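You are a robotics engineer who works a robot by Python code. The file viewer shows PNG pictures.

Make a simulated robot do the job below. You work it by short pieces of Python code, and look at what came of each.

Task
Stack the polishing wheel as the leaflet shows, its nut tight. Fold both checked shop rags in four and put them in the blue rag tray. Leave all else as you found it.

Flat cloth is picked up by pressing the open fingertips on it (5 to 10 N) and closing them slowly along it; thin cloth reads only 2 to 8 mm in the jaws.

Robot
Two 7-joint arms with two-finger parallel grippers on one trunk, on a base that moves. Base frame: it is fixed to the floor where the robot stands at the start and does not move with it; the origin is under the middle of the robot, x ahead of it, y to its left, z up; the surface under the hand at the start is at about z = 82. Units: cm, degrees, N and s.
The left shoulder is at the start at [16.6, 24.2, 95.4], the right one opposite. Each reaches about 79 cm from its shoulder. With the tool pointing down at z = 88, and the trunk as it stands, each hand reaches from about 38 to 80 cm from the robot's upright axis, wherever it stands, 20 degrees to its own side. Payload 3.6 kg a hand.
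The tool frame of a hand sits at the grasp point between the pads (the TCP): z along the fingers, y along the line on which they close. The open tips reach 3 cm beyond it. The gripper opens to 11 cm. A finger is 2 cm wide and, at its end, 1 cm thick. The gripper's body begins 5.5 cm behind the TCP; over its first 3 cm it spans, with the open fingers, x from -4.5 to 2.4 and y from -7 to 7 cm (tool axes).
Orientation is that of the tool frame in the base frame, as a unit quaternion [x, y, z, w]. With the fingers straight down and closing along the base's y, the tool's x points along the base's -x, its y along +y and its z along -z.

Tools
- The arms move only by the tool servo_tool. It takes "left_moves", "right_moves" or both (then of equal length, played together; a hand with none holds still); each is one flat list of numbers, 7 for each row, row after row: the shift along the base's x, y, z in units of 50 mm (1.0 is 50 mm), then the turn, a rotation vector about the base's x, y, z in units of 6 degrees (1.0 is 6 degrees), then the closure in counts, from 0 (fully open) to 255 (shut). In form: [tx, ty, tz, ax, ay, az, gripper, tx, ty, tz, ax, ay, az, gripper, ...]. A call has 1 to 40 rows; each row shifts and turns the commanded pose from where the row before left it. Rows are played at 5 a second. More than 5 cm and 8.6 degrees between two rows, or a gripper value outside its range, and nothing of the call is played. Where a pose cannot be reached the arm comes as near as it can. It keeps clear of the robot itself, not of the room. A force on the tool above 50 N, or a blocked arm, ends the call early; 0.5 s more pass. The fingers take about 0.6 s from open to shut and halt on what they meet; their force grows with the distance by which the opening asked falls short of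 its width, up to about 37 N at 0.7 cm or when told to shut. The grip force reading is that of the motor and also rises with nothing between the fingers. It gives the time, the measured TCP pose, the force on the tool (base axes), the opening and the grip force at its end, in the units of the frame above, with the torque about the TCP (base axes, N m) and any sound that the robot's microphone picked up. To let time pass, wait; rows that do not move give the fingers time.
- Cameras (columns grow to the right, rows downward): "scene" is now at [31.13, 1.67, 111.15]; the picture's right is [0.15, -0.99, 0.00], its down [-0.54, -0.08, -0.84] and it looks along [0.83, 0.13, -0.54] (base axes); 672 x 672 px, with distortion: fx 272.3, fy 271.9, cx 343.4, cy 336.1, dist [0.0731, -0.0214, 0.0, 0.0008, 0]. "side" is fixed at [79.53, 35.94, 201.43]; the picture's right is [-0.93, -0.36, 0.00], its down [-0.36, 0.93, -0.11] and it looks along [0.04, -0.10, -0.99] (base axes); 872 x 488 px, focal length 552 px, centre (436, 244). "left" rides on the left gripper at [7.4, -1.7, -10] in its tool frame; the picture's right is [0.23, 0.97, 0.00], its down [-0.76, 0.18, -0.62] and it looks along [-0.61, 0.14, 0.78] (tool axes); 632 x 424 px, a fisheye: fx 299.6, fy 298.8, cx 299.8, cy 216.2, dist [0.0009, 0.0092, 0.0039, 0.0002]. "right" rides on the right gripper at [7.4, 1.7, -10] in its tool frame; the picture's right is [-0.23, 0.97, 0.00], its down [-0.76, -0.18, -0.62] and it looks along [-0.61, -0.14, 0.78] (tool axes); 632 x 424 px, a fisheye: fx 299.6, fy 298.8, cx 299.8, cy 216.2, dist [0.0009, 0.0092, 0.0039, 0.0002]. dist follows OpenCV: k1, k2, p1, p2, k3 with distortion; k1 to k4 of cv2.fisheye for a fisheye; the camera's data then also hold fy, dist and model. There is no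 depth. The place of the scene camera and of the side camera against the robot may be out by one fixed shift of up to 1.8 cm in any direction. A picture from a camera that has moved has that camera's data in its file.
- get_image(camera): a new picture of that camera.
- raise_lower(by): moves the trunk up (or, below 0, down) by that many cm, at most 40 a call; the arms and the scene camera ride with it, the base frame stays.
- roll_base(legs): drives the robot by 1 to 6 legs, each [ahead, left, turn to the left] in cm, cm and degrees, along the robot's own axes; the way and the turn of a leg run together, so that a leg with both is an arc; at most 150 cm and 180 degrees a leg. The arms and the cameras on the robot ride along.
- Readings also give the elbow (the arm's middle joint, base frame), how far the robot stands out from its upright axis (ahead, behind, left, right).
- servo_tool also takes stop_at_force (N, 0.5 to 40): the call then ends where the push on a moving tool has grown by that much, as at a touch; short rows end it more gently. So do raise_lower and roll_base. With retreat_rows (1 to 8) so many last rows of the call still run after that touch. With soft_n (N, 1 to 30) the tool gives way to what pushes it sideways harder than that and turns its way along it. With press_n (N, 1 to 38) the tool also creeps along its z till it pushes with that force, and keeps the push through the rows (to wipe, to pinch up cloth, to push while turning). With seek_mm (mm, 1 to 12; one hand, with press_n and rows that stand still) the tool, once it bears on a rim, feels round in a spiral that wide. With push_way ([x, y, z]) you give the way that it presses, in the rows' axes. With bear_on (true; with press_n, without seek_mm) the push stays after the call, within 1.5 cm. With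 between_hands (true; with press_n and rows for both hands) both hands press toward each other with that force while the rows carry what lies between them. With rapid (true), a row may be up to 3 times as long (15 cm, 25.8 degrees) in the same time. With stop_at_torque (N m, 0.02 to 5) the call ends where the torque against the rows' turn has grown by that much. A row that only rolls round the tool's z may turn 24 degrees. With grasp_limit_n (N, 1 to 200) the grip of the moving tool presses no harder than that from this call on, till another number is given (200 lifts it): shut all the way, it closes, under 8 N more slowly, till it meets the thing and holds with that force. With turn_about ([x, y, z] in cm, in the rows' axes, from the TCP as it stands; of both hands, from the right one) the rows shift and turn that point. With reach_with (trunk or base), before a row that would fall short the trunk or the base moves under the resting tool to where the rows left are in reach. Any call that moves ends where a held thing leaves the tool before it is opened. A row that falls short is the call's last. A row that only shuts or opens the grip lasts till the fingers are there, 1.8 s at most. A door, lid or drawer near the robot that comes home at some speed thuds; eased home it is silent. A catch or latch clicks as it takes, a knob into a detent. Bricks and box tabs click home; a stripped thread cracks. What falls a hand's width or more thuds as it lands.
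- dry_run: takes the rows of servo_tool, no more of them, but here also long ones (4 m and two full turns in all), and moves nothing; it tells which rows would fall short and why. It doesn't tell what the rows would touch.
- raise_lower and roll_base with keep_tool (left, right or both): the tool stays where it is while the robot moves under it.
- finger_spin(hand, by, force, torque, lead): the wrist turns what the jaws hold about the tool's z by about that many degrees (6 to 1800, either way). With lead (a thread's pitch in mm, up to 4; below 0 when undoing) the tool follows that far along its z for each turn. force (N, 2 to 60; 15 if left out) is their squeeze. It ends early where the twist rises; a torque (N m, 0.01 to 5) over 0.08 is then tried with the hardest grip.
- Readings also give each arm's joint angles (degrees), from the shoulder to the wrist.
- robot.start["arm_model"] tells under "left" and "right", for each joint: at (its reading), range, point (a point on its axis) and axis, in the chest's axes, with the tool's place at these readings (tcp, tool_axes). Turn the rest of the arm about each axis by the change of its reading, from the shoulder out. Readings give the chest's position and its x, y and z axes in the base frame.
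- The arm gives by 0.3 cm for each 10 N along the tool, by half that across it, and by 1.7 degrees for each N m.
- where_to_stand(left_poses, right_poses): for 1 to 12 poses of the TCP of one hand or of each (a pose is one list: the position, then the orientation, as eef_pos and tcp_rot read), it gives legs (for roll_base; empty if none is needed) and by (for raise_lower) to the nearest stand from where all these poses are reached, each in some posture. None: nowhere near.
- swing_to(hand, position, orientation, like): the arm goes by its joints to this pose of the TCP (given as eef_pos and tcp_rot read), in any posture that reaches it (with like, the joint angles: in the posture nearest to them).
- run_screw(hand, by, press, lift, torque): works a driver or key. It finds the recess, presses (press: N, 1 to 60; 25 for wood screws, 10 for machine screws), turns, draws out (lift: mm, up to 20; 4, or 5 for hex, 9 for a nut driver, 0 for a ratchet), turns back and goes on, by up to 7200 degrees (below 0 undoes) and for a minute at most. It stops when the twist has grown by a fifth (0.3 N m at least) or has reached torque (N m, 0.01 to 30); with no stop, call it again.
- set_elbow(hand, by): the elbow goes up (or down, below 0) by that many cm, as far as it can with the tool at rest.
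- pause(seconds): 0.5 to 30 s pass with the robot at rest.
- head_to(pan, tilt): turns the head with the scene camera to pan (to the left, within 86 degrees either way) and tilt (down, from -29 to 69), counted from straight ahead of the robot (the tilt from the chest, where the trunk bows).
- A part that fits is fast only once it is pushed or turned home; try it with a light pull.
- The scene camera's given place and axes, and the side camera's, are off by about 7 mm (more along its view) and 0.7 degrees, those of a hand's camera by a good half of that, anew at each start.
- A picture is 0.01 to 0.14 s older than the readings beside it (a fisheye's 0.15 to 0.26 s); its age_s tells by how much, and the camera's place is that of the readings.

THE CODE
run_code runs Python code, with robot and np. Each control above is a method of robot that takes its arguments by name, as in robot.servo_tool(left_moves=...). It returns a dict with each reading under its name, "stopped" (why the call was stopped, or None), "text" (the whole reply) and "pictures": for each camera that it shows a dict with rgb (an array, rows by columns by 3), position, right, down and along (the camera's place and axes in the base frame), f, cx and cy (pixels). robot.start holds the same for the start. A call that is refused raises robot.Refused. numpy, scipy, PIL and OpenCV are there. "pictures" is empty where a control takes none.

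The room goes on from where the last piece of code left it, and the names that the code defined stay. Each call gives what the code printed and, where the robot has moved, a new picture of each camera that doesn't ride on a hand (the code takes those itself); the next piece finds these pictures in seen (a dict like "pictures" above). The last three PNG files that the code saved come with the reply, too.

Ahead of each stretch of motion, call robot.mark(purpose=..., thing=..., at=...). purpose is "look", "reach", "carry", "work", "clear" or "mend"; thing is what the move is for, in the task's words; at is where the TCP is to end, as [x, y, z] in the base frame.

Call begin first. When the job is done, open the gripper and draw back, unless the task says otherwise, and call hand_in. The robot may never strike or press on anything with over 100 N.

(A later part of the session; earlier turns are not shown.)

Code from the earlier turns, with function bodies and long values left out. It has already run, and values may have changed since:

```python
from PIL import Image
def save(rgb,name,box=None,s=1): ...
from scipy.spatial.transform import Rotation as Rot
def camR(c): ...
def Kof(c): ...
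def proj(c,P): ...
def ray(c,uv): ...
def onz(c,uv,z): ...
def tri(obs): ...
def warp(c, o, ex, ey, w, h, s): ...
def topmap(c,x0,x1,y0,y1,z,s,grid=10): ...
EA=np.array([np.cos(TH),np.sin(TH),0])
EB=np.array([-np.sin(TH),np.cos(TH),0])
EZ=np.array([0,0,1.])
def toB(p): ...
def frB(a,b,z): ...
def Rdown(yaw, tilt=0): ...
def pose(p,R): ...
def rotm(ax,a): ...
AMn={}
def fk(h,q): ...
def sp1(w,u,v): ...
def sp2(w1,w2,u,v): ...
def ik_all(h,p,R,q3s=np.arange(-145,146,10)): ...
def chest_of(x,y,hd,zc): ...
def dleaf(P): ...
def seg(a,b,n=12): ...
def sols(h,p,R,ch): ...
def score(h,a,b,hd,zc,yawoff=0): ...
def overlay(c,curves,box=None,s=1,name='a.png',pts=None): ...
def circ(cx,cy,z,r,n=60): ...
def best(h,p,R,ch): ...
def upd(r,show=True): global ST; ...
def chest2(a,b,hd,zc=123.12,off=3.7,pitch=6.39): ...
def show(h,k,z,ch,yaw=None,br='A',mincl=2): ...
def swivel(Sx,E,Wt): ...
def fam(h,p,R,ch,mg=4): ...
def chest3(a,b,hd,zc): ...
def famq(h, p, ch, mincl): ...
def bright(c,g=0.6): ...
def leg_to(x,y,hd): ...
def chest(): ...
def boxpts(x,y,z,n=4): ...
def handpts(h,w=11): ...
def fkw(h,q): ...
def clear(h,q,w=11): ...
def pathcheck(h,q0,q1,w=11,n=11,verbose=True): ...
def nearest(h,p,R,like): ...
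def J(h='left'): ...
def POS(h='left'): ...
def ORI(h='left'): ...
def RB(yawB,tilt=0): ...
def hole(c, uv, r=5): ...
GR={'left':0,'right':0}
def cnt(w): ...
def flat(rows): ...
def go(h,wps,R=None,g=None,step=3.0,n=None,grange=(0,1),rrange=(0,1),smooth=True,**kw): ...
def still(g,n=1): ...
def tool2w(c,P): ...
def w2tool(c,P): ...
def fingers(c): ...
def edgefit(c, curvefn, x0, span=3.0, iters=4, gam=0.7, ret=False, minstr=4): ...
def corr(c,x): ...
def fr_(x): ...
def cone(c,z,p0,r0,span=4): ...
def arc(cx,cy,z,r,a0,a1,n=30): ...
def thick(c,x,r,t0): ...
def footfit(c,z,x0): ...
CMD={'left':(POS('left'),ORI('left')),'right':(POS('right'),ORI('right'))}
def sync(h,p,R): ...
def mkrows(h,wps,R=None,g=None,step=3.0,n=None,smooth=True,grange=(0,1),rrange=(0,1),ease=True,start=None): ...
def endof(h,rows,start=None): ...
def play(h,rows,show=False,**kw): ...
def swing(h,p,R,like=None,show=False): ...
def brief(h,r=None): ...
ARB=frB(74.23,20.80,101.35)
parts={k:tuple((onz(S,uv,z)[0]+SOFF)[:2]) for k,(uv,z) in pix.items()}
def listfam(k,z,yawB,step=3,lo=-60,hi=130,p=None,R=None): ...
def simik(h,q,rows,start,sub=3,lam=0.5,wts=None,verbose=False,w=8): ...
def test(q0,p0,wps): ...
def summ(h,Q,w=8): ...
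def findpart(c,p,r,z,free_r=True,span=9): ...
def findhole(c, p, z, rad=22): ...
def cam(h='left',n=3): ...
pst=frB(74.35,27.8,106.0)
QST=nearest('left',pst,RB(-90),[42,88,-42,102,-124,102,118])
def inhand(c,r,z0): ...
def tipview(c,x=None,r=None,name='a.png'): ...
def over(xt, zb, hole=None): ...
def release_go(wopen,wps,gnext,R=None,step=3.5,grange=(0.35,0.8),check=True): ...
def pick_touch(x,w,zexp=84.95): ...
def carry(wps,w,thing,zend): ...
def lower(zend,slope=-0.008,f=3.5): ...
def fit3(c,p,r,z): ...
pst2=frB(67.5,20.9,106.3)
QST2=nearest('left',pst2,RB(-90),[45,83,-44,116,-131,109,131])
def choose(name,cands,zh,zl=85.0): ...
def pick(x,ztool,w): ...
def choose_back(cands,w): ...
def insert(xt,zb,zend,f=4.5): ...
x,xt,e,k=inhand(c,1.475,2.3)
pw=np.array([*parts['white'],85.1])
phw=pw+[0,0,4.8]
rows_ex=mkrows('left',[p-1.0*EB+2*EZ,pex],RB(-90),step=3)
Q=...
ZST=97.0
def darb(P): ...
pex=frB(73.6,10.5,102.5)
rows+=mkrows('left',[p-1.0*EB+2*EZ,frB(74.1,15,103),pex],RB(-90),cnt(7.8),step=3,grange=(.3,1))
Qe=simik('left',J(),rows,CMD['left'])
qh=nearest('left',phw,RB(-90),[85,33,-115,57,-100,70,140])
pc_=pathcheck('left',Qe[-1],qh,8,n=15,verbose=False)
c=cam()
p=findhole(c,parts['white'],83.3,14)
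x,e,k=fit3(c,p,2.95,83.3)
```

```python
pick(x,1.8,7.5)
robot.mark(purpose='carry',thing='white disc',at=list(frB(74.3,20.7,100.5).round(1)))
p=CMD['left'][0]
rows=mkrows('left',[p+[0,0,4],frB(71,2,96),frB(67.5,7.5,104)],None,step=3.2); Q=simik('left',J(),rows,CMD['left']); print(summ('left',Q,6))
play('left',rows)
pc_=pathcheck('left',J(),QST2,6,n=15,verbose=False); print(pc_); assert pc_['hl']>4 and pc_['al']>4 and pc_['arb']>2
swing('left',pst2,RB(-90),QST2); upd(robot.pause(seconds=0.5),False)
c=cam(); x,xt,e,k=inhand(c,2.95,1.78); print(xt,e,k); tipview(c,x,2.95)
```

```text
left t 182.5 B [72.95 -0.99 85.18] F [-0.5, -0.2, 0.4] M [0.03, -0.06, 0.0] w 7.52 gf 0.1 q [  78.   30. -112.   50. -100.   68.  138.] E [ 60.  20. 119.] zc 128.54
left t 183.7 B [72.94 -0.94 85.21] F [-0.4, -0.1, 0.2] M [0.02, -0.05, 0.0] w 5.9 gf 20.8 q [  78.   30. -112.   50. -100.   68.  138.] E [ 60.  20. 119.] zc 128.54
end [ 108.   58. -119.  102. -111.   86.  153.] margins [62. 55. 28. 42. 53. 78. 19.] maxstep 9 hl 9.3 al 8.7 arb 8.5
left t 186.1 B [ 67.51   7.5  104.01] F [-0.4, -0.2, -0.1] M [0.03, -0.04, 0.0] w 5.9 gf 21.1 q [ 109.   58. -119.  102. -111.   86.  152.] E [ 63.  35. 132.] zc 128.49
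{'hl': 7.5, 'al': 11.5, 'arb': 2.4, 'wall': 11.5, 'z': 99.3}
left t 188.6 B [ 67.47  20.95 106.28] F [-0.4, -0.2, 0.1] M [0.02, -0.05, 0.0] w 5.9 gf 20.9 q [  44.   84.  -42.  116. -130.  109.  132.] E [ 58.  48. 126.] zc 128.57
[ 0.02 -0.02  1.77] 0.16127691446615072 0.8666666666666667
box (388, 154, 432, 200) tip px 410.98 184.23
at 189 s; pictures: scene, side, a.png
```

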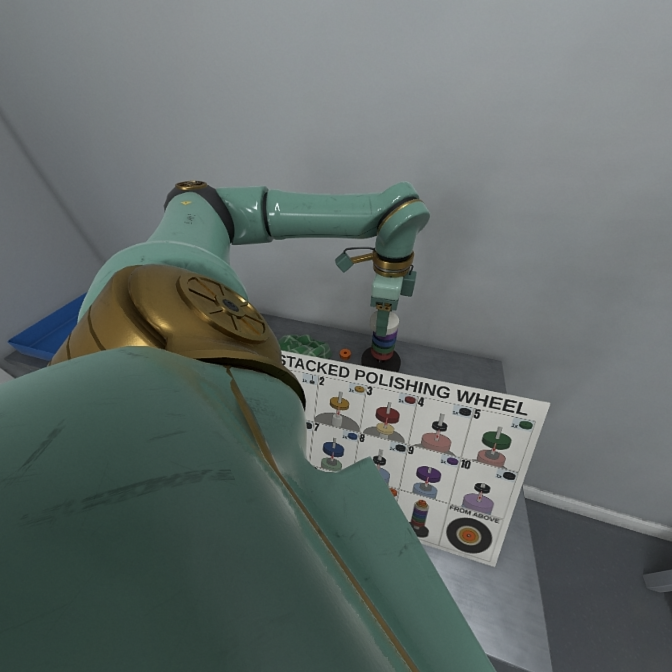

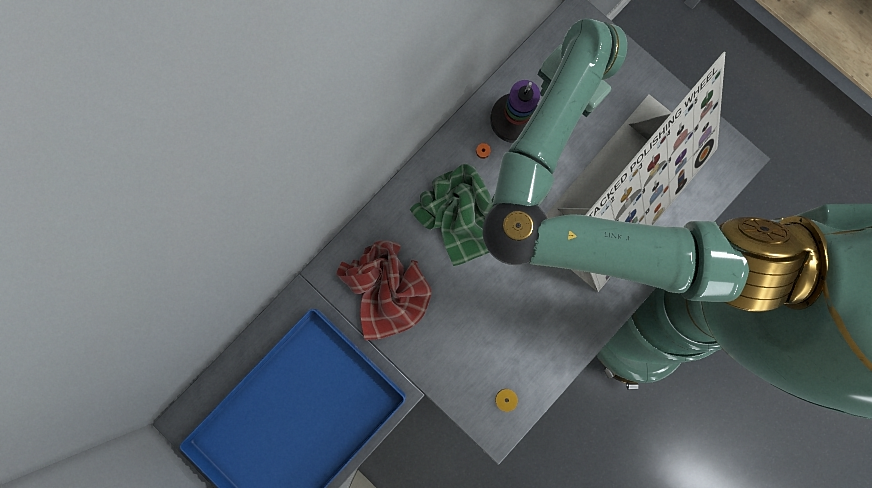

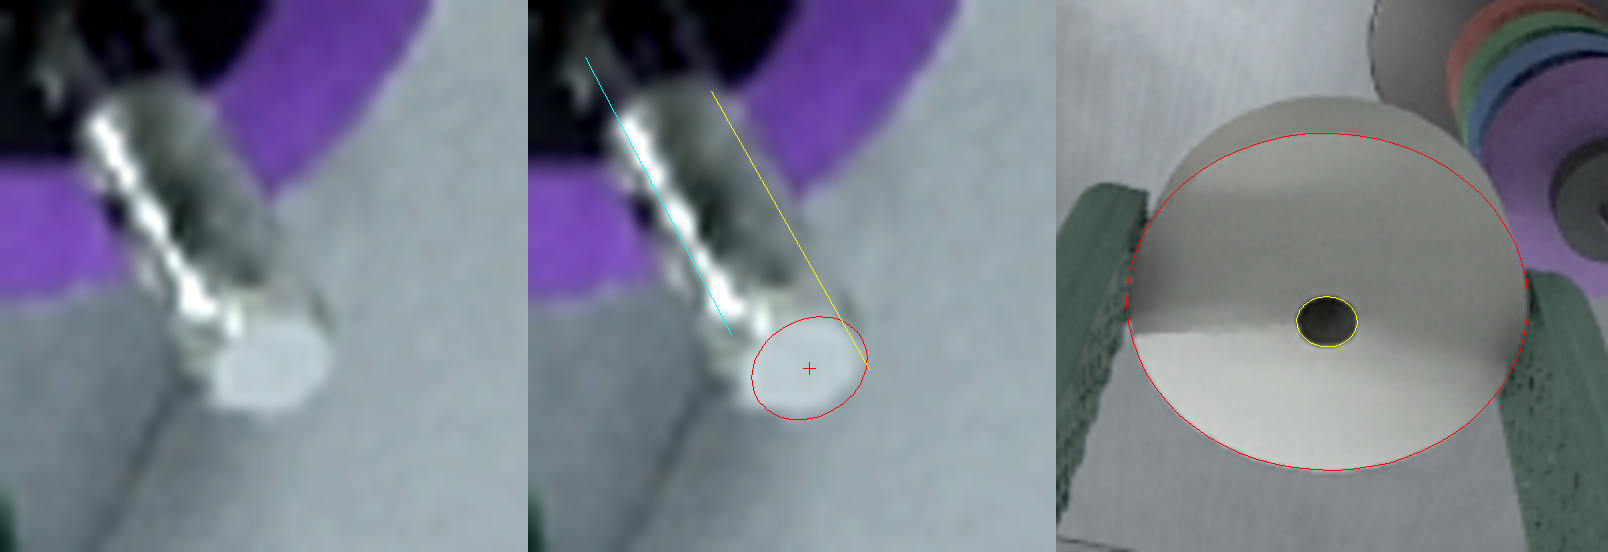

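```python
HOLE=frB(74.37,20.79,0)
p=over(xt*[1,0,0],3.37); go('left',[p-2.2*EA+0.7*EZ,p],RB(-90),step=2.2); r=lower(100.5,f=4.5)
c=cam(); save(bright(c,.8)['rgb'],'b.png',(160,60,440,320),1.5)
assert POS()[2]<101
ZST=98.7
W_=choose('Y2',[[(71,37,101),(56,57,93)],[(70,37,101),(54,56,93)],[(72,40,100),(58,62,92)],[(72,42,99),(56,66,92)],[(70,36,101),(52,54,93)]],88.8,85.2)
```

```text
left t 190.2 B [ 74.4   20.76 105.11] F [-0.7, -0.1, -0.1] M [0.0, -0.08, 0.01] w 5.9 gf 21.0 q [  49.   76.  -44.   99. -136.  113.  118.] E [ 59.  46. 123.] zc 128.57
left t 192.6 B [ 74.37  20.81 102.72] F [-0.4, 0.0, 0.2] M [0.02, -0.06, 0.0] w 5.9 gf 21.5 q [  46.   76.  -44.   98. -135.  108.  120.] E [ 59.  46. 123.] zc 128.57
   >> stopped in row 10 (left hand): the force on the tool changed by as much as was asked; the commanded pose now lies on the row's line, as far along as the tool got ["stopped in row 10 (left hand): the force on the tool changed by as much as was asked; the commanded pose now lies on the row's line, as far along as the tool got"]
Traceback (most recent call last):
  File "code73", line 5, in <module>
    assert POS()[2]<101
           ^^^^^^^^^^^^
AssertionError
at 193 s; pictures: scene, side, b.png
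```

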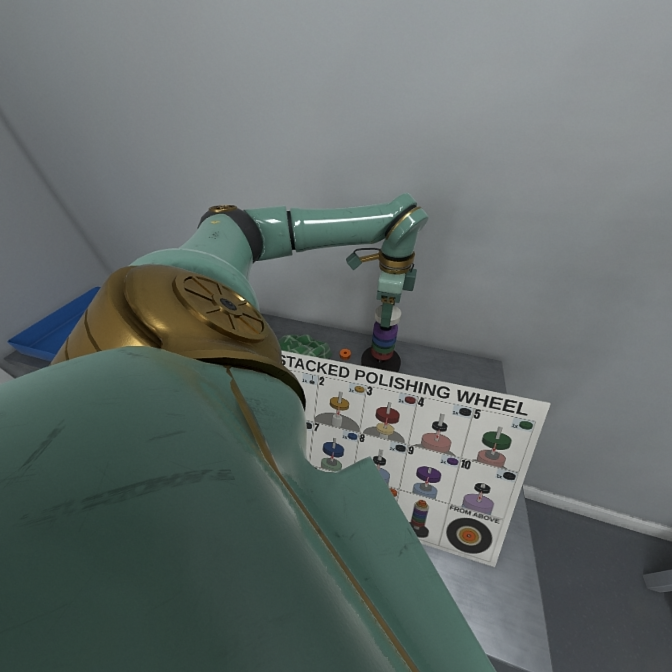

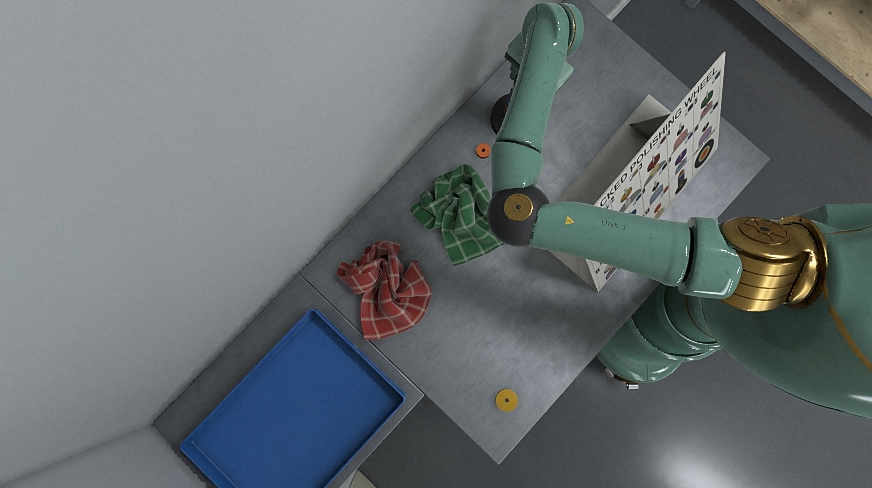

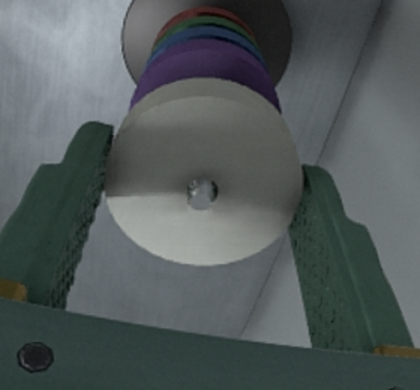

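```python
c=cam(); x,xt2,e,k=inhand(c,2.95,1.78); print(xt2,toB(x),e,k)
bx=(275,170,315,210)
u=overlay(bright(c,.8),[],bx,14,None); v=overlay(bright(c,.8),[circ(*x,.44),circ(x[0],x[1],101.38,.3)],bx,14,None)
Image.fromarray(np.hstack([np.asarray(u),np.asarray(v)])).save('a.png')
```

```text
[ 0.02 -0.02  1.77] [ 74.35  20.82 100.95] 0.14240536326242392 0.8666666666666667
at 193 s; pictures: a.png
```

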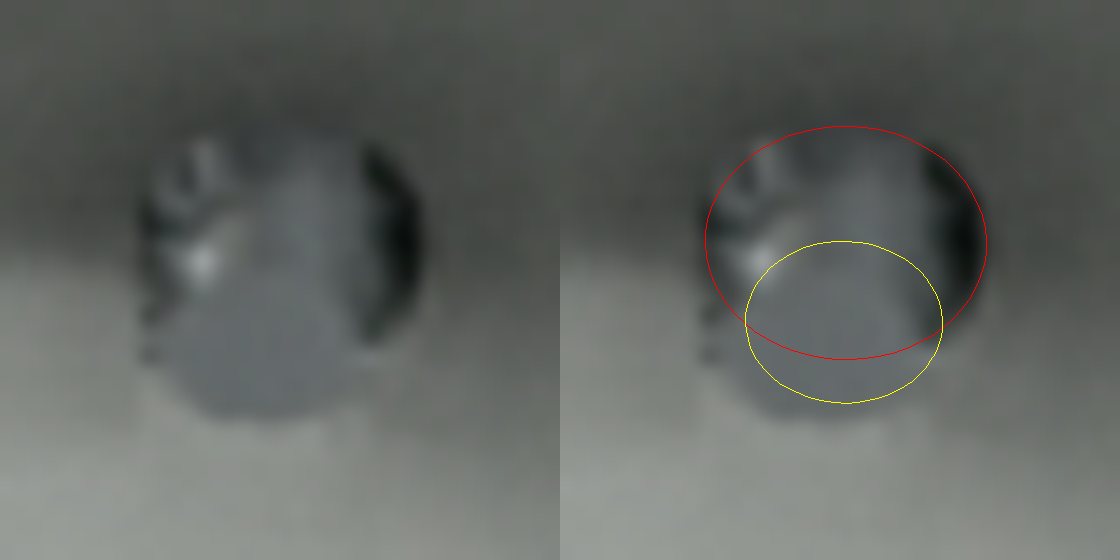

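```python
g=GR['left']; p=CMD['left'][0]; rest=p[2]+.05-100.5; n=int(np.ceil(rest/.3))
rows=[list((-0.07*EA-0.015*EB+0.05*EZ)/5)+[0,0,0,g]]+[[0,0,-rest/n/5,0,0,0,g]]*n
r=play('left',rows,stop_at_force=5)
assert POS()[2]<101
HOLE=frB(74.31,20.79,0); ZST=98.7
W_=choose('Y2',[[(71,37,101),(56,57,93)],[(70,37,101),(54,56,93)],[(72,40,100),(58,62,92)],[(72,42,99),(56,66,92)],[(70,36,101),(52,54,93)]],88.8,85.2)
```

```text
left t 194.8 B [ 74.32  20.83 100.51] F [-0.6, 0.0, 0.1] M [0.01, -0.08, 0.0] w 5.9 gf 20.9 q [  43.   75.  -45.   97. -135.  104.  121.] E [ 59.  46. 122.] zc 128.58
[(71, 37, 101), (56, 57, 93)] mg 0 err 3.8 hl 10.4 ms 8 n 29 [  81.  147. -147.   98.  -94.   39.   68.]
[(70, 37, 101), (54, 56, 93)] mg 0 err 4.2 hl 9.1 ms 9 n 28 [  79.  145. -146.   99.  -93.   38.   70.]
[(72, 40, 100), (58, 62, 92)] mg 0 err 4.1 hl 10.8 ms 8 n 30 [  79.  145. -147.   99.  -93.   37.   70.]
[(72, 42, 99), (56, 66, 92)] mg 0 err 4.1 hl 10.8 ms 9 n 31 [  79.  145. -146.   99.  -93.   38.   70.]
[(70, 36, 101), (52, 54, 93)] mg 0 err 0.2 hl 7.5 ms 26 n 28 [   8.   81. -146.   97.  -56.  -64.  138.]
at 195 s; pictures: scene, side
```

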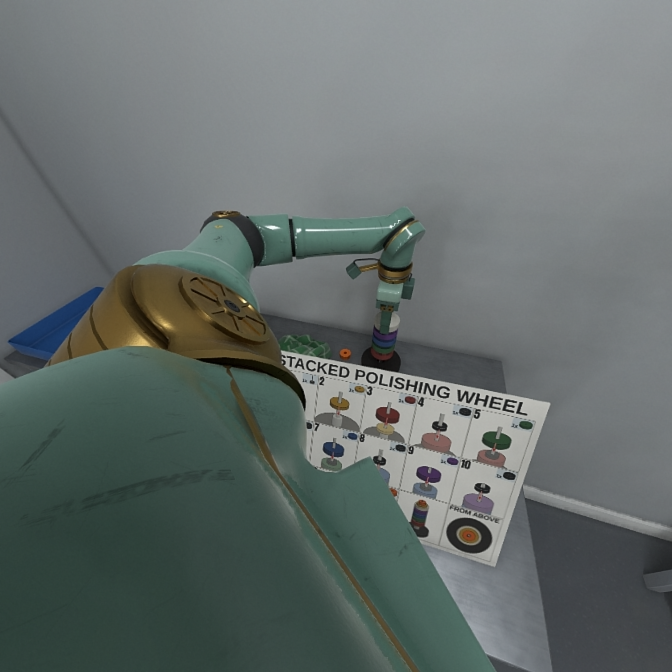

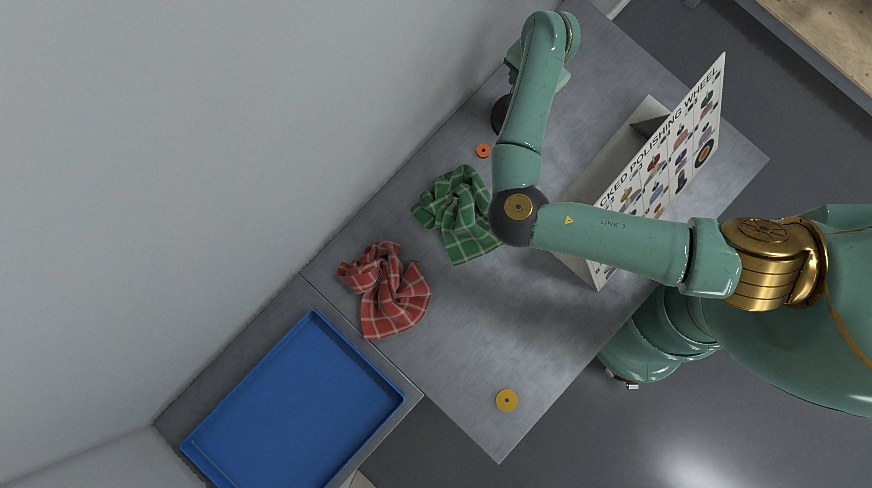

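```python
p=CMD['left'][0]; ph=np.array([*parts['Y2'],88.8]); pl=np.array([*parts['Y2'],85.2]); rng=AMn['left']['rng']
out=[]
for via in [(70,40,102),(64,54,98),(58,60,95)]:
    rows=mkrows('left',[p+1.2*EB+1.5*EZ,frB(73,31,103),frB(*via)],RB(-90),step=3.5); qv=simik('left',J(),rows,CMD['left'])[-1]
    for yaw in (-90,-130):
        f=fam('left',ph,RB(yaw),chest(),6)
        for s in f[::3]:
            if np.abs(s['q']-qv).max()>130: continue
            pc_=pathcheck('left',qv,s['q'],6.5,n=9,verbose=False)
            st=(ph,RB(yaw)); Q=simik('left',s['q'],mkrows('left',[pl],start=st),st); mg=np.minimum(Q-rng[:,0],rng[:,1]-Q).min()
            out.append((via,yaw,s['q'].round(0),pc_,mg,np.abs(s['q']-qv).max()))
good=[o for o in out if o[3]['hl']>5 and o[3]['al']>5 and o[3]['z']>84.6 and o[4]>5]
for o in sorted(good,key=lambda o:o[5])[:8]: print(o)
print(len(out),len(good))
```

```text
48 0
at 195 s; pictures: none, as the robot has not moved
```

```python
for o in sorted(out,key=lambda o:-min(o[3]['hl'],o[3]['al'],5)-min(o[3]['z']-84,2)-min(o[4],6)/3)[:8]: print(o)
listfam('Y2',85.2,-90,8)
```

```text
((58, 60, 95), -130, array([ -16.,   89., -121.,  103.,  -62.,  -61.,   95.]), {'hl': 18.9, 'al': 14.7, 'arb': 34.7, 'wall': 21.0, 'z': 83.8}, np.float64(26.678280621261308), np.float64(96.87693390231307))
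((58, 60, 95), -130, array([  -7.,   88., -130.,  103.,  -61.,  -62.,   95.]), {'hl': 18.9, 'al': 14.6, 'arb': 34.7, 'wall': 21.0, 'z': 83.7}, np.float64(17.533532215224284), np.float64(97.24809735934701))
((58, 60, 95), -130, array([ -24.,   89., -112.,  103.,  -62.,  -61.,   95.]), {'hl': 18.8, 'al': 14.8, 'arb': 34.7, 'wall': 20.9, 'z': 83.7}, np.float64(35.81583253238752), np.float64(96.56800175386806))
((58, 60, 95), -90, array([ -16.,   89., -121.,  103.,  -62.,  -61.,  135.]), {'hl': 18.7, 'al': 14.7, 'arb': 34.7, 'wall': 21.0, 'z': 83.6}, np.float64(26.67800971004938), np.float64(96.85130035638161))
((58, 60, 95), -90, array([ -24.,   89., -112.,  103.,  -62.,  -61.,  135.]), {'hl': 18.7, 'al': 14.8, 'arb': 34.7, 'wall': 21.0, 'z': 83.6}, np.float64(35.8159038465711), np.float64(96.54585043882804))
((58, 60, 95), -130, array([   2.,   88., -139.,  103.,  -61.,  -62.,   95.]), {'hl': 18.8, 'al': 14.5, 'arb': 34.7, 'wall': 21.0, 'z': 83.6}, np.float64(8.39624505738314), np.float64(97.72674626989081))
((58, 60, 95), -130, array([ -33.,   89., -103.,  103.,  -62.,  -61.,   95.]), {'hl': 18.7, 'al': 14.8, 'arb': 34.4, 'wall': 20.6, 'z': 83.6}, np.float64(33.79413236340367), np.float64(96.29509356868863))
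((58, 60, 95), -90, array([  -7.,   88., -130.,  103.,  -61.,  -62.,  135.]), {'hl': 18.7, 'al': 14.6, 'arb': 34.7, 'wall': 21.0, 'z': 83.5}, np.float64(17.532725129525176), np.float64(97.2183117355188))
Y2 85.2 -90
    [-35.  84. -97.  98.  88.  56. -77.] sw -60 cl 14.1 [ 52.  55. 124.]
    [-57.  84. -73.  98.  88.  53. -77.] sw -57 cl 14.8 [ 51.  56. 125.]
    [ -48.   -8.   83.   98. -161.  102.   19.] sw 112 cl 20.9 [ 14.  47. 109.]
    [145.  96.  83.  98.  88.  56. -77.] sw -60 cl 14.1 [ 52.  55. 124.]
    [123.  96. 107.  98.  88.  53. -77.] sw -57 cl 14.8 [ 51.  56. 125.]
    [101.  97. 131.  98.  87.  50. -76.] sw -53 cl 15.5 [ 51.  56. 126.]
    [-35.  84. -97.  98. -62. -56. 133.] sw -60 cl 14.1 [ 52.  55. 124.]
    [-57.  84. -73.  98. -64. -53. 131.] sw -57 cl 14.8 [ 51.  56. 125.]
    [ -48.   -8.   83.   98.   82. -102.  -98.] sw 112 cl 20.9 [ 14.  47. 109.]
    [145.  96.  83.  98. -62. -56. 133.] sw -60 cl 14.1 [ 52.  55. 124.]
    [123.  96. 107.  98. -64. -53. 131.] sw -57 cl 14.8 [ 51.  56. 125.]
    [101.  97. 131.  98. -67. -50. 130.] sw -53 cl 15.5 [ 51.  56. 126.]
at 195 s; pictures: none, as the robot has not moved
```

```python
ph=np.array([*parts['Y2'],91.8]); via=frB(58,60,97.5)
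robot.mark(purpose='reach',thing='yellow flange',at=list(pl.round(1)))
rows=still(cnt(7.3),2); GR['left']=cnt(7.3)
rows+=mkrows('left',[p+1.2*EB+1.5*EZ,frB(73,31,103),via],RB(-90),cnt(6.4),step=3.7,grange=(.4,.8))
qv=simik('left',J(),rows,CMD['left'])[-1]; qh=nearest('left',ph,RB(-115),[-5,95,-121,108,-65,-58,110]); pc_=pathcheck('left',qv,qh,6.4,verbose=False); print(qv.round(0),qh.round(0),pc_)
assert pc_['z']>85.5
play('left',rows); pc_=pathcheck('left',J(),qh,6.4,verbose=False); assert pc_['z']>85.3 and pc_['hl']>5
swing('left',ph,RB(-115),qh); upd(robot.pause(seconds=0.5),False)
c=cam(); p=onz(c,proj(c,[*parts['Y2'],82.9]),82.9)[0]; x,e,k=edgefit(c,lambda x:[circ(x[0],x[1],x[2],2.28)],p,span=9,iters=7); print(toB(p),toB(x),e,k)
overlay(bright(c),[circ(*x,2.28),circ(*x,.44)],(190,60,450,260),2)
```

```text
[  53.  131. -111.  106.  -79.   40.   85.] [ -12.   93. -127.  106.  -64.  -63.  111.] {'hl': 18.8, 'al': 15.7, 'arb': 34.9, 'wall': 21.0, 'z': 86.0}
left t 199.7 B [58.   59.96 97.56] F [-0.2, -0.2, 0.3] M [0.04, -0.02, 0.01] w 6.59 gf 0.3 q [  53.  131. -111.  107.  -79.   39.   86.] E [ 41.  59. 140.] zc 128.6
left t 202.1 B [34.71 67.43 91.83] F [-0.5, -0.4, 0.2] M [0.05, -0.07, 0.0] w 6.59 gf 0.0 q [ -10.   93. -129.  106.  -64.  -64.  111.] E [ 54.  54. 128.] zc 128.53
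[34.72 67.41 82.9 ] [34.71 67.6  83.02] 0.12495421574119378 1.0
at 203 s; pictures: scene, side, a.png
```

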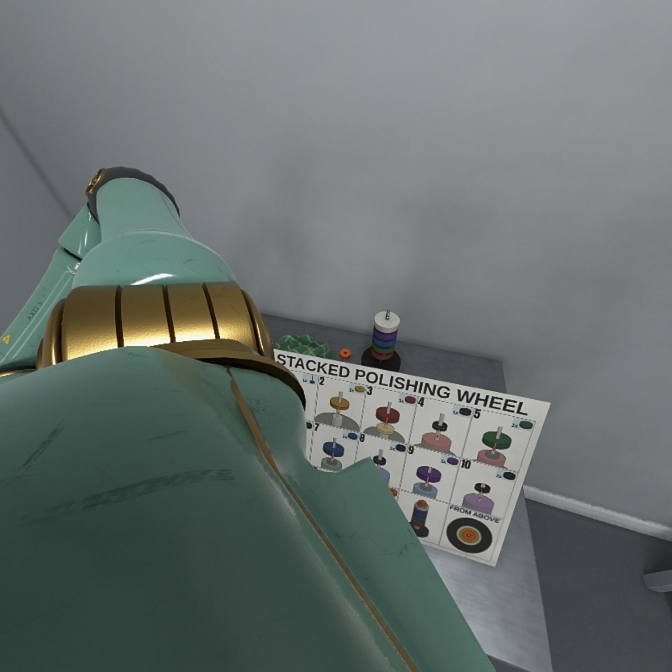

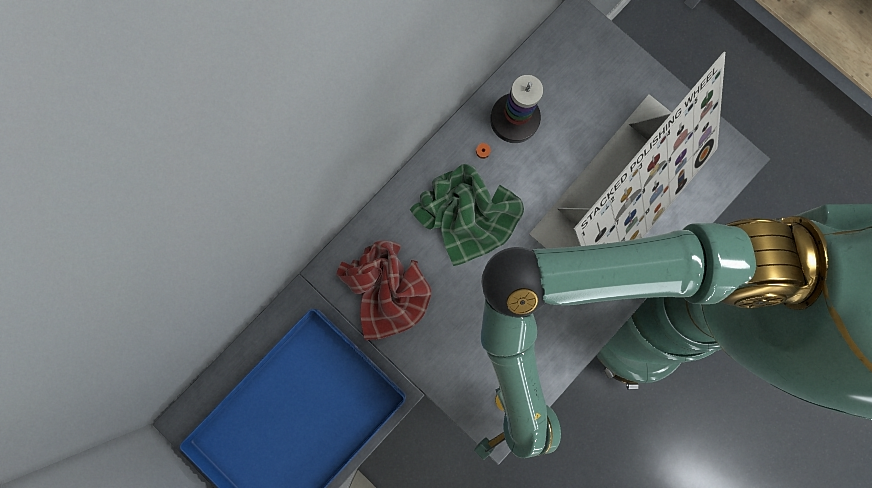

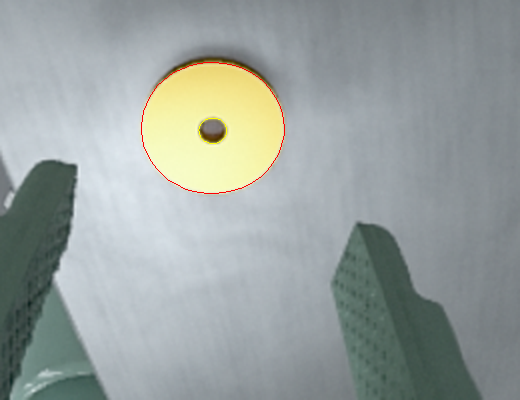

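```python
pick(x,2.3,6.2)
W_=choose_back([[(47,63,92),(61,55,99)],[(46,64,92),(58,58,97)],[(48,62,93),(64,51,101)]],5)
carry(W_,5,'yellow flange',101.9); upd(robot.pause(seconds=0.5),False)
c=cam(); x,xt,e,k=inhand(c,2.28,2.35); print(xt,e,k); tipview(c,x,2.28)
```

```text
left t 204.3 B [34.76 67.64 85.3 ] F [-0.4, -0.1, 0.5] M [0.01, -0.05, 0.0] w 6.26 gf 0.0 q [  -9.   83. -126.   97.  -59.  -60.  111.] E [ 52.  54. 123.] zc 128.53
left t 205.4 B [34.75 67.62 85.33] F [-1.1, -0.1, 0.9] M [0.05, -0.07, 0.0] w 4.54 gf 21.6 q [  -9.   83. -126.   98.  -59.  -60.  111.] E [ 52.  54. 123.] zc 128.53
[(47, 63, 92), (61, 55, 99)] mg 0 hl 13.9 swing 3.6 [-34. 132. -75. 115. -95. -33. 172.]
[(46, 64, 92), (58, 58, 97)] mg 0 hl 14.0 swing 1.1 [-38. 126. -77. 110. -95. -38. 172.]
[(48, 62, 93), (64, 51, 101)] mg 0 hl 12.7 swing 4.8 [-36. 135. -70. 115. -91. -33. 172.]
end [-36. 135. -70. 115. -91. -33. 172.] margins [ 27.  12.  20.  28.  55. 102.   0.] maxstep 16 hl 12.7 al 13.9 arb 25.8 {'hl': 12.1, 'al': 12.7, 'arb': 5.4, 'wall': 4.7, 'z': 90.8}
left t 208.6 B [59.37 54.77 98.22] F [-0.5, 0.0, -0.9] M [0.01, -0.06, 0.01] w 4.5 gf 21.1 q [-50. 134. -71. 114. -88. -46. 173.] E [ 61.  36. 139.] zc 128.5
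   >> None ['left hand out of reach, approached as far as the arm can: row 12 (row 12: joint 7 at its end (1 is at the shoulder); short by 0.5 cm and 1.0 degrees)']
Traceback (most recent call last):
  File "code79", line 4, in <module>
    carry(W_,5,'yellow flange',101.9); upd(robot.pause(seconds=0.5),False)
    ~~~~~^^^^^^^^^^^^^^^^^^^^^^^^^^^^
  File "code48", line 9, in carry
    swing('left',pst,RB(-90),QST)
    ~~~~~^^^^^^^^^^^^^^^^^^^^^^^^
  File "code32", line 27, in swing
    r=upd(robot.swing_to(**kw),show); sync(h,np.array(p),R); brief(h,r); return r
          ~~~~~~~~~~~~~~^^^^^^
Refused: it found no way there; nothing moved
at 209 s; pictures: scene, side
```

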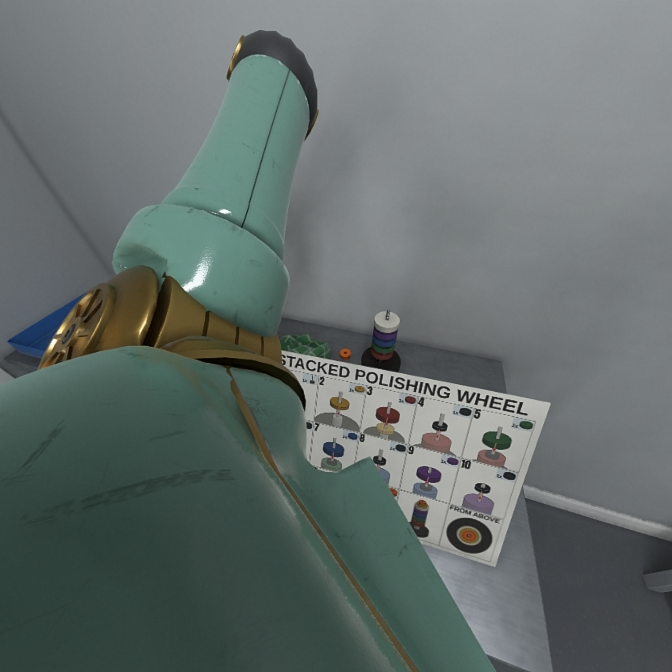

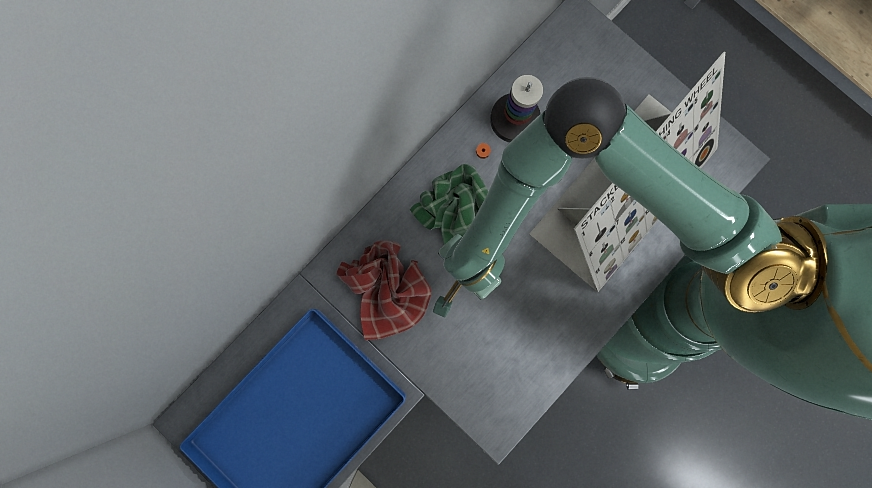

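```python
def sag(q0,q1):
    zs=[fkw('left',q0*(1-t)+q1*t)[0][2] for t in np.linspace(0,1,11)]; return min(zs[0],zs[-1])-min(zs)
print('direct sag',sag(J(),QST))
out=[]
for via in [(62,52,99),(65,48,101),(68,43,103),(64,54,98),(66,50,100)]:
    for yaw in (-90,-110):
        for s in fam('left',frB(*via),RB(yaw),chest(),6)[::2]:
            q=s['q']; d=np.abs(q-J()).max()+np.abs(q-QST).max()
            if d>210: continue
            s1,s2=sag(J(),q),sag(q,QST)
            if max(s1,s2)<4: out.append((d,via,yaw,q.round(0),round(s1,1),round(s2,1)))
for o in sorted(out,key=lambda o:o[0])[:6]: print(o,pathcheck('left',J(),o[3],5,verbose=False),pathcheck('left',o[3],QST,5,verbose=False))
```

```text
direct sag 5.946429985356929
(np.float64(145.79089451802108), (65, 48, 101), -90, array([ 43., 124., -85., 114., -91.,  52., 109.]), np.float64(0.0), np.float64(0.0)) {'hl': 10.8, 'al': 16.0, 'arb': 22.5, 'wall': 14.1, 'z': 95.2} {'hl': 10.8, 'al': 14.9, 'arb': 5.4, 'wall': 4.7, 'z': 98.1}
(np.float64(145.79089451802108), (65, 48, 101), -90, array([ 36., 124., -82., 114., -86.,  47., 108.]), np.float64(0.0), np.float64(0.1)) {'hl': 10.7, 'al': 15.7, 'arb': 22.2, 'wall': 14.1, 'z': 95.2} {'hl': 10.5, 'al': 14.9, 'arb': 5.4, 'wall': 4.7, 'z': 97.6}
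(np.float64(145.79089451802108), (65, 48, 101), -90, array([ 29., 125., -79., 114., -80.,  42., 108.]), np.float64(0.0), np.float64(0.5)) {'hl': 10.8, 'al': 15.7, 'arb': 22.3, 'wall': 13.9, 'z': 95.1} {'hl': 10.4, 'al': 14.9, 'arb': 5.4, 'wall': 4.7, 'z': 97.4}
(np.float64(145.79089451802108), (65, 48, 101), -90, array([ 21., 126., -76., 114., -73.,  37., 105.]), np.float64(0.0), np.float64(1.0)) {'hl': 10.8, 'al': 15.6, 'arb': 22.3, 'wall': 13.9, 'z': 95.0} {'hl': 10.2, 'al': 14.9, 'arb': 5.4, 'wall': 4.7, 'z': 96.8}
(np.float64(145.79089451802108), (65, 48, 101), -90, array([ 13., 127., -73., 114., -63.,  31., 101.]), np.float64(0.0), np.float64(1.4)) {'hl': 10.7, 'al': 15.4, 'arb': 22.0, 'wall': 13.8, 'z': 94.9} {'hl': 9.8, 'al': 14.9, 'arb': 5.4, 'wall': 4.7, 'z': 96.2}
(np.float64(145.79089451802108), (65, 48, 101), -110, array([ 43., 124., -85., 114., -91.,  52.,  89.]), np.float64(0.0), np.float64(0.0)) {'hl': 12.5, 'al': 16.0, 'arb': 21.4, 'wall': 13.7, 'z': 95.2} {'hl': 11.7, 'al': 14.9, 'arb': 5.4, 'wall': 4.7, 'z': 98.1}
at 209 s; pictures: none, as the robot has not moved
```

```python
swing('left',frB(65,48,101),RB(-90),[29,125,-79,114,-80,42,108])
pc_=pathcheck('left',J(),QST,5,verbose=False); assert pc_['hl']>5 and pc_['arb']>3
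swing('left',pst,RB(-90),QST); upd(robot.pause(seconds=0.5),False)
c=cam(); x,xt,e,k=inhand(c,2.28,2.35); print(xt,e,k); tipview(c,x,2.28)
```

```text
Traceback (most recent call last):
  File "code81", line 2, in <module>
    swing('left',frB(65,48,101),RB(-90),[29,125,-79,114,-80,42,108])
    ~~~~~^^^^^^^^^^^^^^^^^^^^^^^^^^^^^^^^^^^^^^^^^^^^^^^^^^^^^^^^^^^
  File "code32", line 27, in swing
    r=upd(robot.swing_to(**kw),show); sync(h,np.array(p),R); brief(h,r); return r
          ~~~~~~~~~~~~~~^^^^^^
Refused: it found no way there; nothing moved
at 209 s; pictures: scene, side
```

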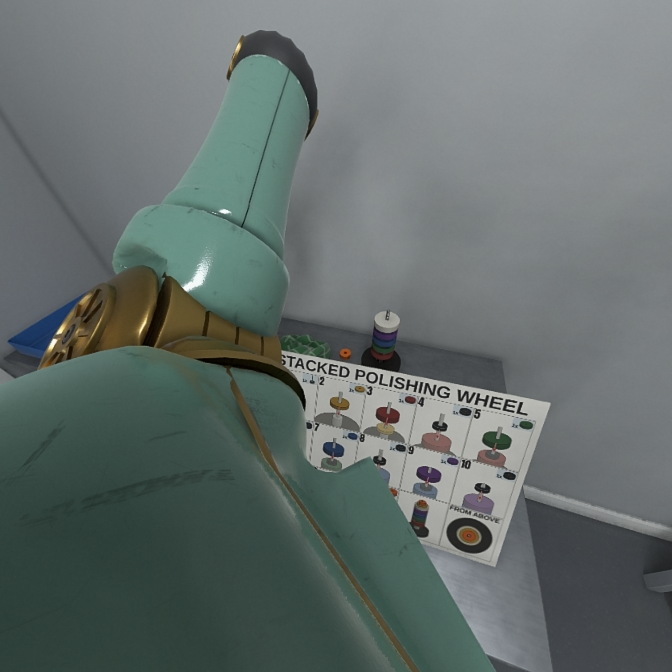

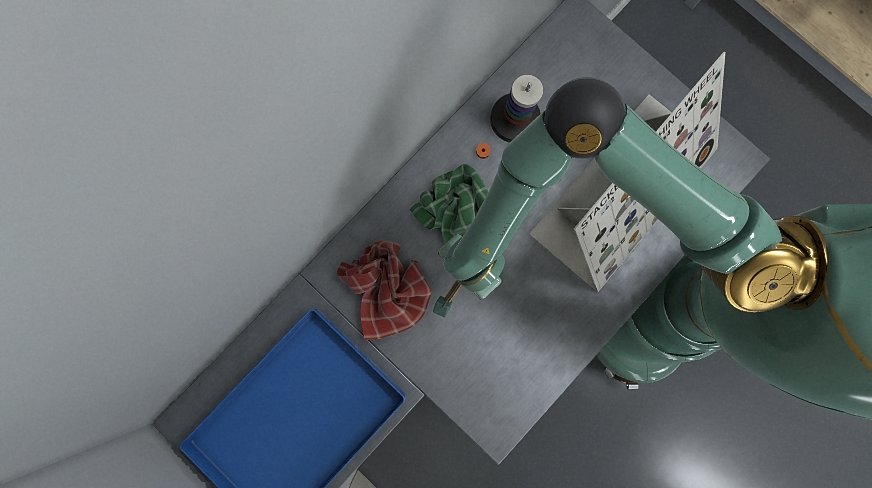

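```python
robot.mark(purpose='mend',thing='yellow flange',at=list(frB(60.5,54,99).round(1)))
rows=mkrows('left',[frB(60.5,54,99)],RB(-110),step=3); print(summ('left',simik('left',np.clip(J(),-172,171.9),rows,CMD['left'])))
play('left',rows)
robot.mark(purpose='carry',thing='yellow flange',at=list(frB(74.3,20.7,101.9).round(1)))
print('sag',sag(J(),QST))
q=nearest('left',frB(65,48,101),RB(-100),[29,125,-79,114,-80,42,98]); pc_=pathcheck('left',J(),q,5,verbose=False); print(pc_); assert pc_['hl']>5
swing('left',frB(65,48,101),RB(-100),q)
pc_=pathcheck('left',J(),QST,5,verbose=False); assert pc_['hl']>5 and pc_['arb']>3
swing('left',pst,RB(-90),QST); upd(robot.pause(seconds=0.5),False)
c=cam(); x,xt,e,k=inhand(c,2.28,2.35); print(xt,e,k); tipview(c,x,2.28)
```

```text
end [-50. 136. -71. 113. -89. -47. 161.] margins [ 16.  11.  76.  30.  75. 117.   2.] maxstep 5 hl 14.4 al 16.1 arb 27.2
left t 209.6 B [60.53 53.92 98.94] F [-0.7, -0.2, -0.9] M [0.02, -0.07, 0.0] w 4.5 gf 20.9 q [-46. 135. -71. 114. -92. -43. 161.] E [ 61.  36. 141.] zc 128.5
sag 5.698497020118452
{'hl': 11.6, 'al': 16.1, 'arb': 22.0, 'wall': 13.3, 'z': 95.9}
Traceback (most recent call last):
  File "code82", line 8, in <module>
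    swing('left',frB(65,48,101),RB(-100),q)
    ~~~~~^^^^^^^^^^^^^^^^^^^^^^^^^^^^^^^^^^
  File "code32", line 27, in swing
    r=upd(robot.swing_to(**kw),show); sync(h,np.array(p),R); brief(h,r); return r
          ~~~~~~~~~~~~~~^^^^^^
Refused: it found no way there; nothing moved
at 210 s; pictures: scene, side
```

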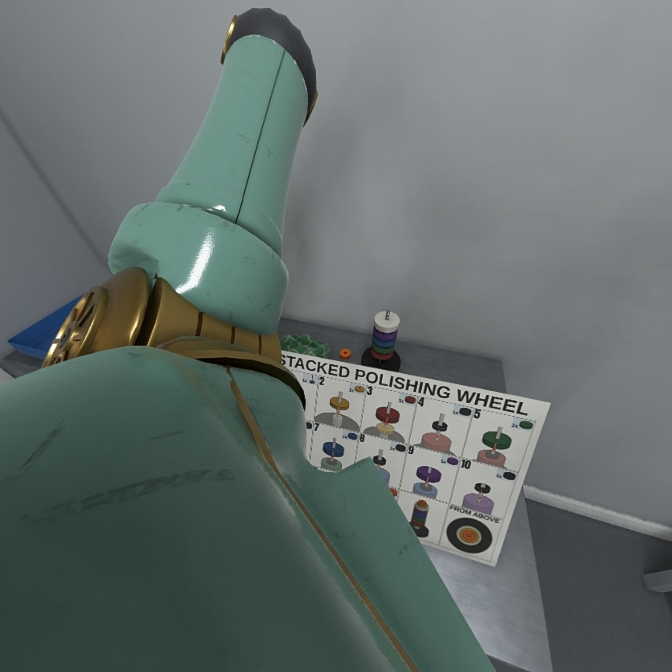

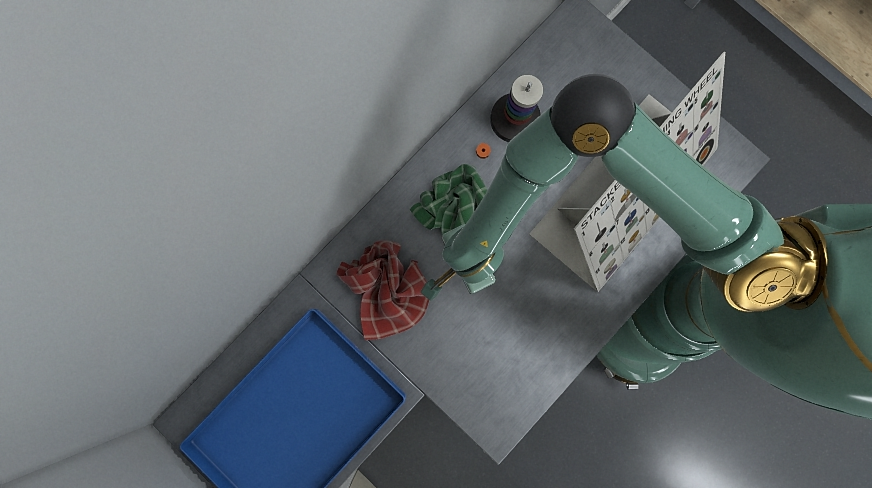

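```python
pathcheck('left',J(),q,5,n=6)
for wps,yaw in (([(66,42,103),(72,33,105.5)],-90),([(64,42,102),(69,33,105)],-90),([(69,46,103),(73,36,105.5)],-90),([(63,40,103),(67,30,106)],-90)):
    rows=mkrows('left',[frB(*w) for w in wps]+[pst],RB(yaw),step=3.2,rrange=(.6,1)); Q=simik('left',J(),rows,CMD['left']); print(summ('left',Q,5),np.linalg.norm(fkw('left',Q[-1])[0]-pst).round(1))
    print(Q[::2].round(0))
```

```text
[60.5 53.9 98.9] tilt 0 hl 14.3 al 16.2 arb 27.0 wall 18.1 z 95.9
   [64.  54.6 99.5] tilt 10 hl 15.5 al 16.3 arb 27.0 wall 15.4 z 96.0
   [ 65.9  54.9 100.1] tilt 15 hl 16.0 al 16.2 arb 27.1 wall 14.0 z 96.3
   [ 66.4  54.1 100.3] tilt 14 hl 15.3 al 16.1 arb 26.5 wall 13.4 z 96.6
   [ 66.   51.8 100.4] tilt 9 hl 13.7 al 16.1 arb 24.7 wall 13.4 z 97.0
   [ 65.  48. 101.] tilt 0 hl 11.6 al 16.5 arb 22.0 wall 13.7 z 98.0
end [-15. 120. -15. 102. 133. -61. -23.] margins [ 19.   0.  77.  21.  31. 103.   0.] maxstep 217 hl 8.2 al 14.0 arb 5.4 0.1
[[ -47.  138.  -70.  115.  -93.  -43.  163.]
 [ -47.  145.  -67.  117.  -95.  -43.  170.]
 [ -34.  147.  -61.  122. -105.  -26.  172.]
 [ -27.  147.  -52.  123. -107.  -13.  172.]
 [ -26.  147.  -41.  122.  -97.   -1.  172.]
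 [ -10.  119.  -20.  104.  131.  -61.  -26.]]
end [-22. 140. -29. 119.  96. -18.  -0.] margins [ 20.   0.  77.  17.  58. 122.   2.] maxstep 195 hl 6.5 al 12.7 arb 4.3 2.6
[[ -46.  137.  -70.  115.  -92.  -42.  162.]
 [ -46.  144.  -66.  119.  -92.  -41.  166.]
 [ -36.  147.  -60.  123. -102.  -26.  170.]
 [ -27.  147.  -53.  127. -106.  -12.  170.]
 [ -24.  147.  -42.  126.  -99.    0.  170.]
 [ -18.  140.  -33.  123.   96.  -18.   -8.]
 [ -22.  140.  -29.  119.   96.  -18.   -0.]]
end [-25. 139. -24. 102. 157. -42. -48.] margins [ 16.   5.  77.  25.   7. 116.   1.] maxstep 255 hl 11.1 al 15.4 arb 5.4 0.1
[[ -47.  137.  -70.  113.  -94.  -44.  165.]
 [ -50.  142.  -68.  111.  -93.  -48.  171.]
 [ -35.  142.  -64.  114. -105.  -30.  171.]
 [ -25.  142.  -57.  118. -110.  -15.  171.]
 [ -24.  142.  -45.  119. -104.   -1.  171.]
 [ -20.  135.  -29.  103.  153.  -43.  -55.]
 [ -25.  139.  -24.  102.  157.  -42.  -48.]]
end [-23. 135. -22. 102. -54.  45. 115.] margins [ 20.   0.  77.  12.  54. 119.   0.] maxstep 104 hl 4.9 al 12.3 arb 5.2 0.1
[[ -46.  138.  -70.  116.  -92.  -42.  161.]
 [ -46.  144.  -67.  121.  -91.  -40.  163.]
 [ -33.  147.  -62.  126. -106.  -24.  172.]
 [ -24.  147.  -53.  130. -110.   -9.  172.]
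 [ -20.  147.  -42.  132. -105.    4.  172.]
 [ -15.  138.  -29.  118.  -57.   36.  117.]
 [ -21.  136.  -24.  107.  -55.   43.  116.]]
at 210 s; pictures: none, as the robot has not moved
```

```python
out=[]
for via in [(62,52,100),(65,48,101),(68,43,103),(70,40,105),(64,54,99),(68,50,101)]:
    for yaw in (-90,-115,-140):
        for s in fam('left',frB(*via),RB(yaw),chest(),6)[::3]:
            q=s['q']; d=np.abs(q-J()).max()+np.abs(q-QST).max()
            if d>260: continue
            s1,s2=sag(J(),q),sag(q,QST)
            if max(s1,s2)<4:
                a_,b_=pathcheck('left',J(),q,5,n=7,verbose=False),pathcheck('left',q,QST,5,n=7,verbose=False)
                if min(a_['hl'],a_['al'],b_['hl'],b_['al'])>6 and min(a_['arb'],b_['arb'])>4 and min(a_['wall'],b_['wall'])>4: out.append((d,via,yaw,q))
out.sort(key=lambda o:o[0]); print(len(out))
seen_=set(); tried=0
for d,via,yaw,q in out:
    key=(via,yaw,int(q[5]//25))
    if key in seen_: continue
    seen_.add(key); tried+=1
    try:
        swing('left',frB(*via),RB(yaw),q); print('ok',via,yaw,q.round(0)); break
    except robot.Refused as ex_: print('refused',via,yaw,q.round(0),str(ex_)[:60])
    if tried>=14: break
```

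```text
86
refused (62, 52, 100) -90 [ 28. 127. -88. 114. -71.  33.  99.] it found no way there; nothing moved
refused (65, 48, 101) -90 [ 29. 125. -79. 114. -80.  42. 107.] it found no way there; nothing moved
refused (65, 48, 101) -115 [ 29. 125. -79. 114. -80.  42.  82.] it found no way there; nothing moved
refused (68, 43, 103) -90 [ 47. 118. -76. 113. -98.  65. 113.] it found no way there; nothing moved
refused (68, 43, 103) -90 [  1. 130. -58. 113. -56.  33. 103.] it found no way there; nothing moved
refused (68, 43, 103) -115 [ 47. 118. -76. 113. -98.  65.  88.] it found no way there; nothing moved
refused (70, 40, 105) -90 [ 39. 116. -64. 111. -96.  69. 114.] it found no way there; nothing moved
refused (70, 40, 105) -115 [ 39. 116. -64. 111. -96.  69.  89.] it found no way there; nothing moved
refused (64, 54, 99) -90 [ 25. 124. -88. 107. -62.  33.  89.] it found no way there; nothing moved
refused (68, 50, 101) -90 [ 30. 122. -79. 105. -76.  47.  98.] it found no way there; nothing moved
refused (68, 50, 101) -115 [ 30. 122. -79. 105. -76.  47.  73.] it found no way there; nothing moved
refused (65, 48, 101) -115 [ 50. 123. -88. 114. -95.  57.  83.] it found no way there; nothing moved
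refused (65, 48, 101) -90 [ 50. 123. -88. 114. -95.  57. 108.] it found no way there; nothing moved
refused (68, 50, 101) -115 [ 52. 120. -88. 105. -92.  60.  75.] it found no way there; nothing moved
at 210 s; pictures: scene, side
```

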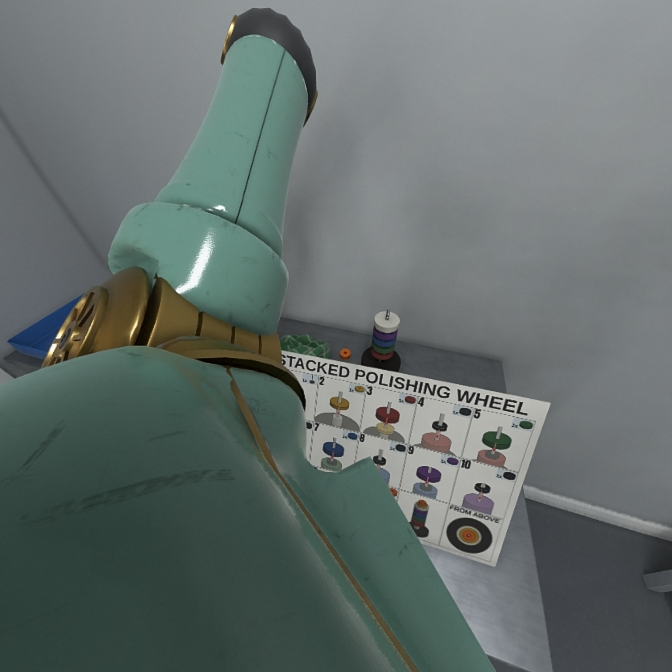

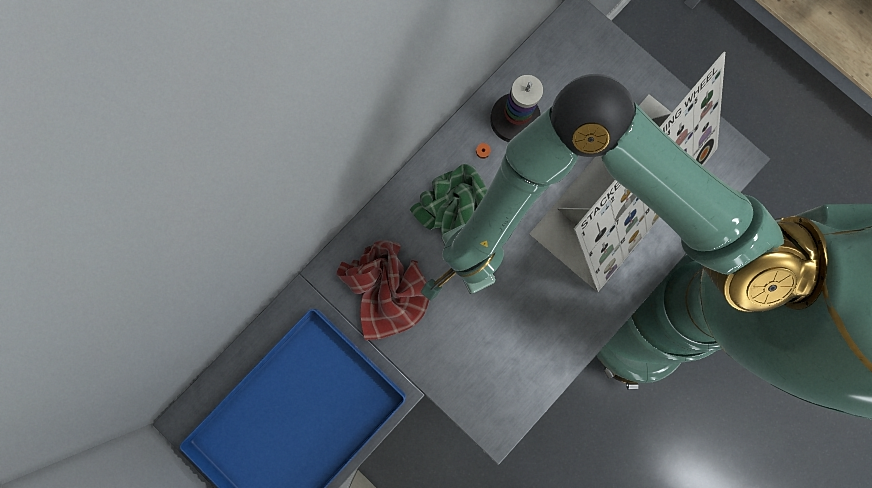

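```python
print(J())
f=fam('left',frB(62,53,99.5),RB(-110),chest(),2)
for s in sorted([s for s in f if np.abs(s['q']-J()).max()<125],key=lambda s:s['sw'])[::2]: print(s['q'].round(0),round(s['sw']),toB(s['E']).round(0))
```

```text
[-46.3 135.2 -71.3 113.7 -92.2 -43.2 160.8]
[-47. 137. -70. 112. -95. -44. 166.] -37 [ 61.  35. 141.]
[ 14. 127. -85. 112. -50.  24.  65.] 15 [ 50.  51. 145.]
[ 32. 127. -91. 112. -73.  35.  78.] 28 [ 46.  55. 143.]
[ 49. 128. -97. 112. -89.  47.  81.] 41 [ 43.  58. 140.]
[  68.  130. -103.  112. -103.   62.   79.] 56 [ 40.  60. 136.]
at 210 s; pictures: none, as the robot has not moved
```

```python
qv=nearest('left',frB(65,48,101),RB(-100),[29,125,-79,114,-80,42,98])
for t in (0.45,0.25):
    qm=J()*(1-t)+qv*t; pm,Rm,_=fkw('left',qm)
    try:
        swing('left',pm,Rot.from_matrix(Rm),qm); print('ok',t); break
    except robot.Refused as ex_: print('refused',t,qm.round(0),ex_)
```

```text
refused 0.45 [-13. 131. -75. 114. -87.  -5. 132.] it found no way there; nothing moved
left t 210.8 B [64.7  54.75 99.74] F [-0.3, -0.2, -0.9] M [0.03, -0.06, 0.0] w 4.5 gf 21.9 q [-26. 132. -74. 114. -90. -20. 144.] E [ 57.  41. 144.] zc 128.67
ok 0.25
at 211 s; pictures: scene, side
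```

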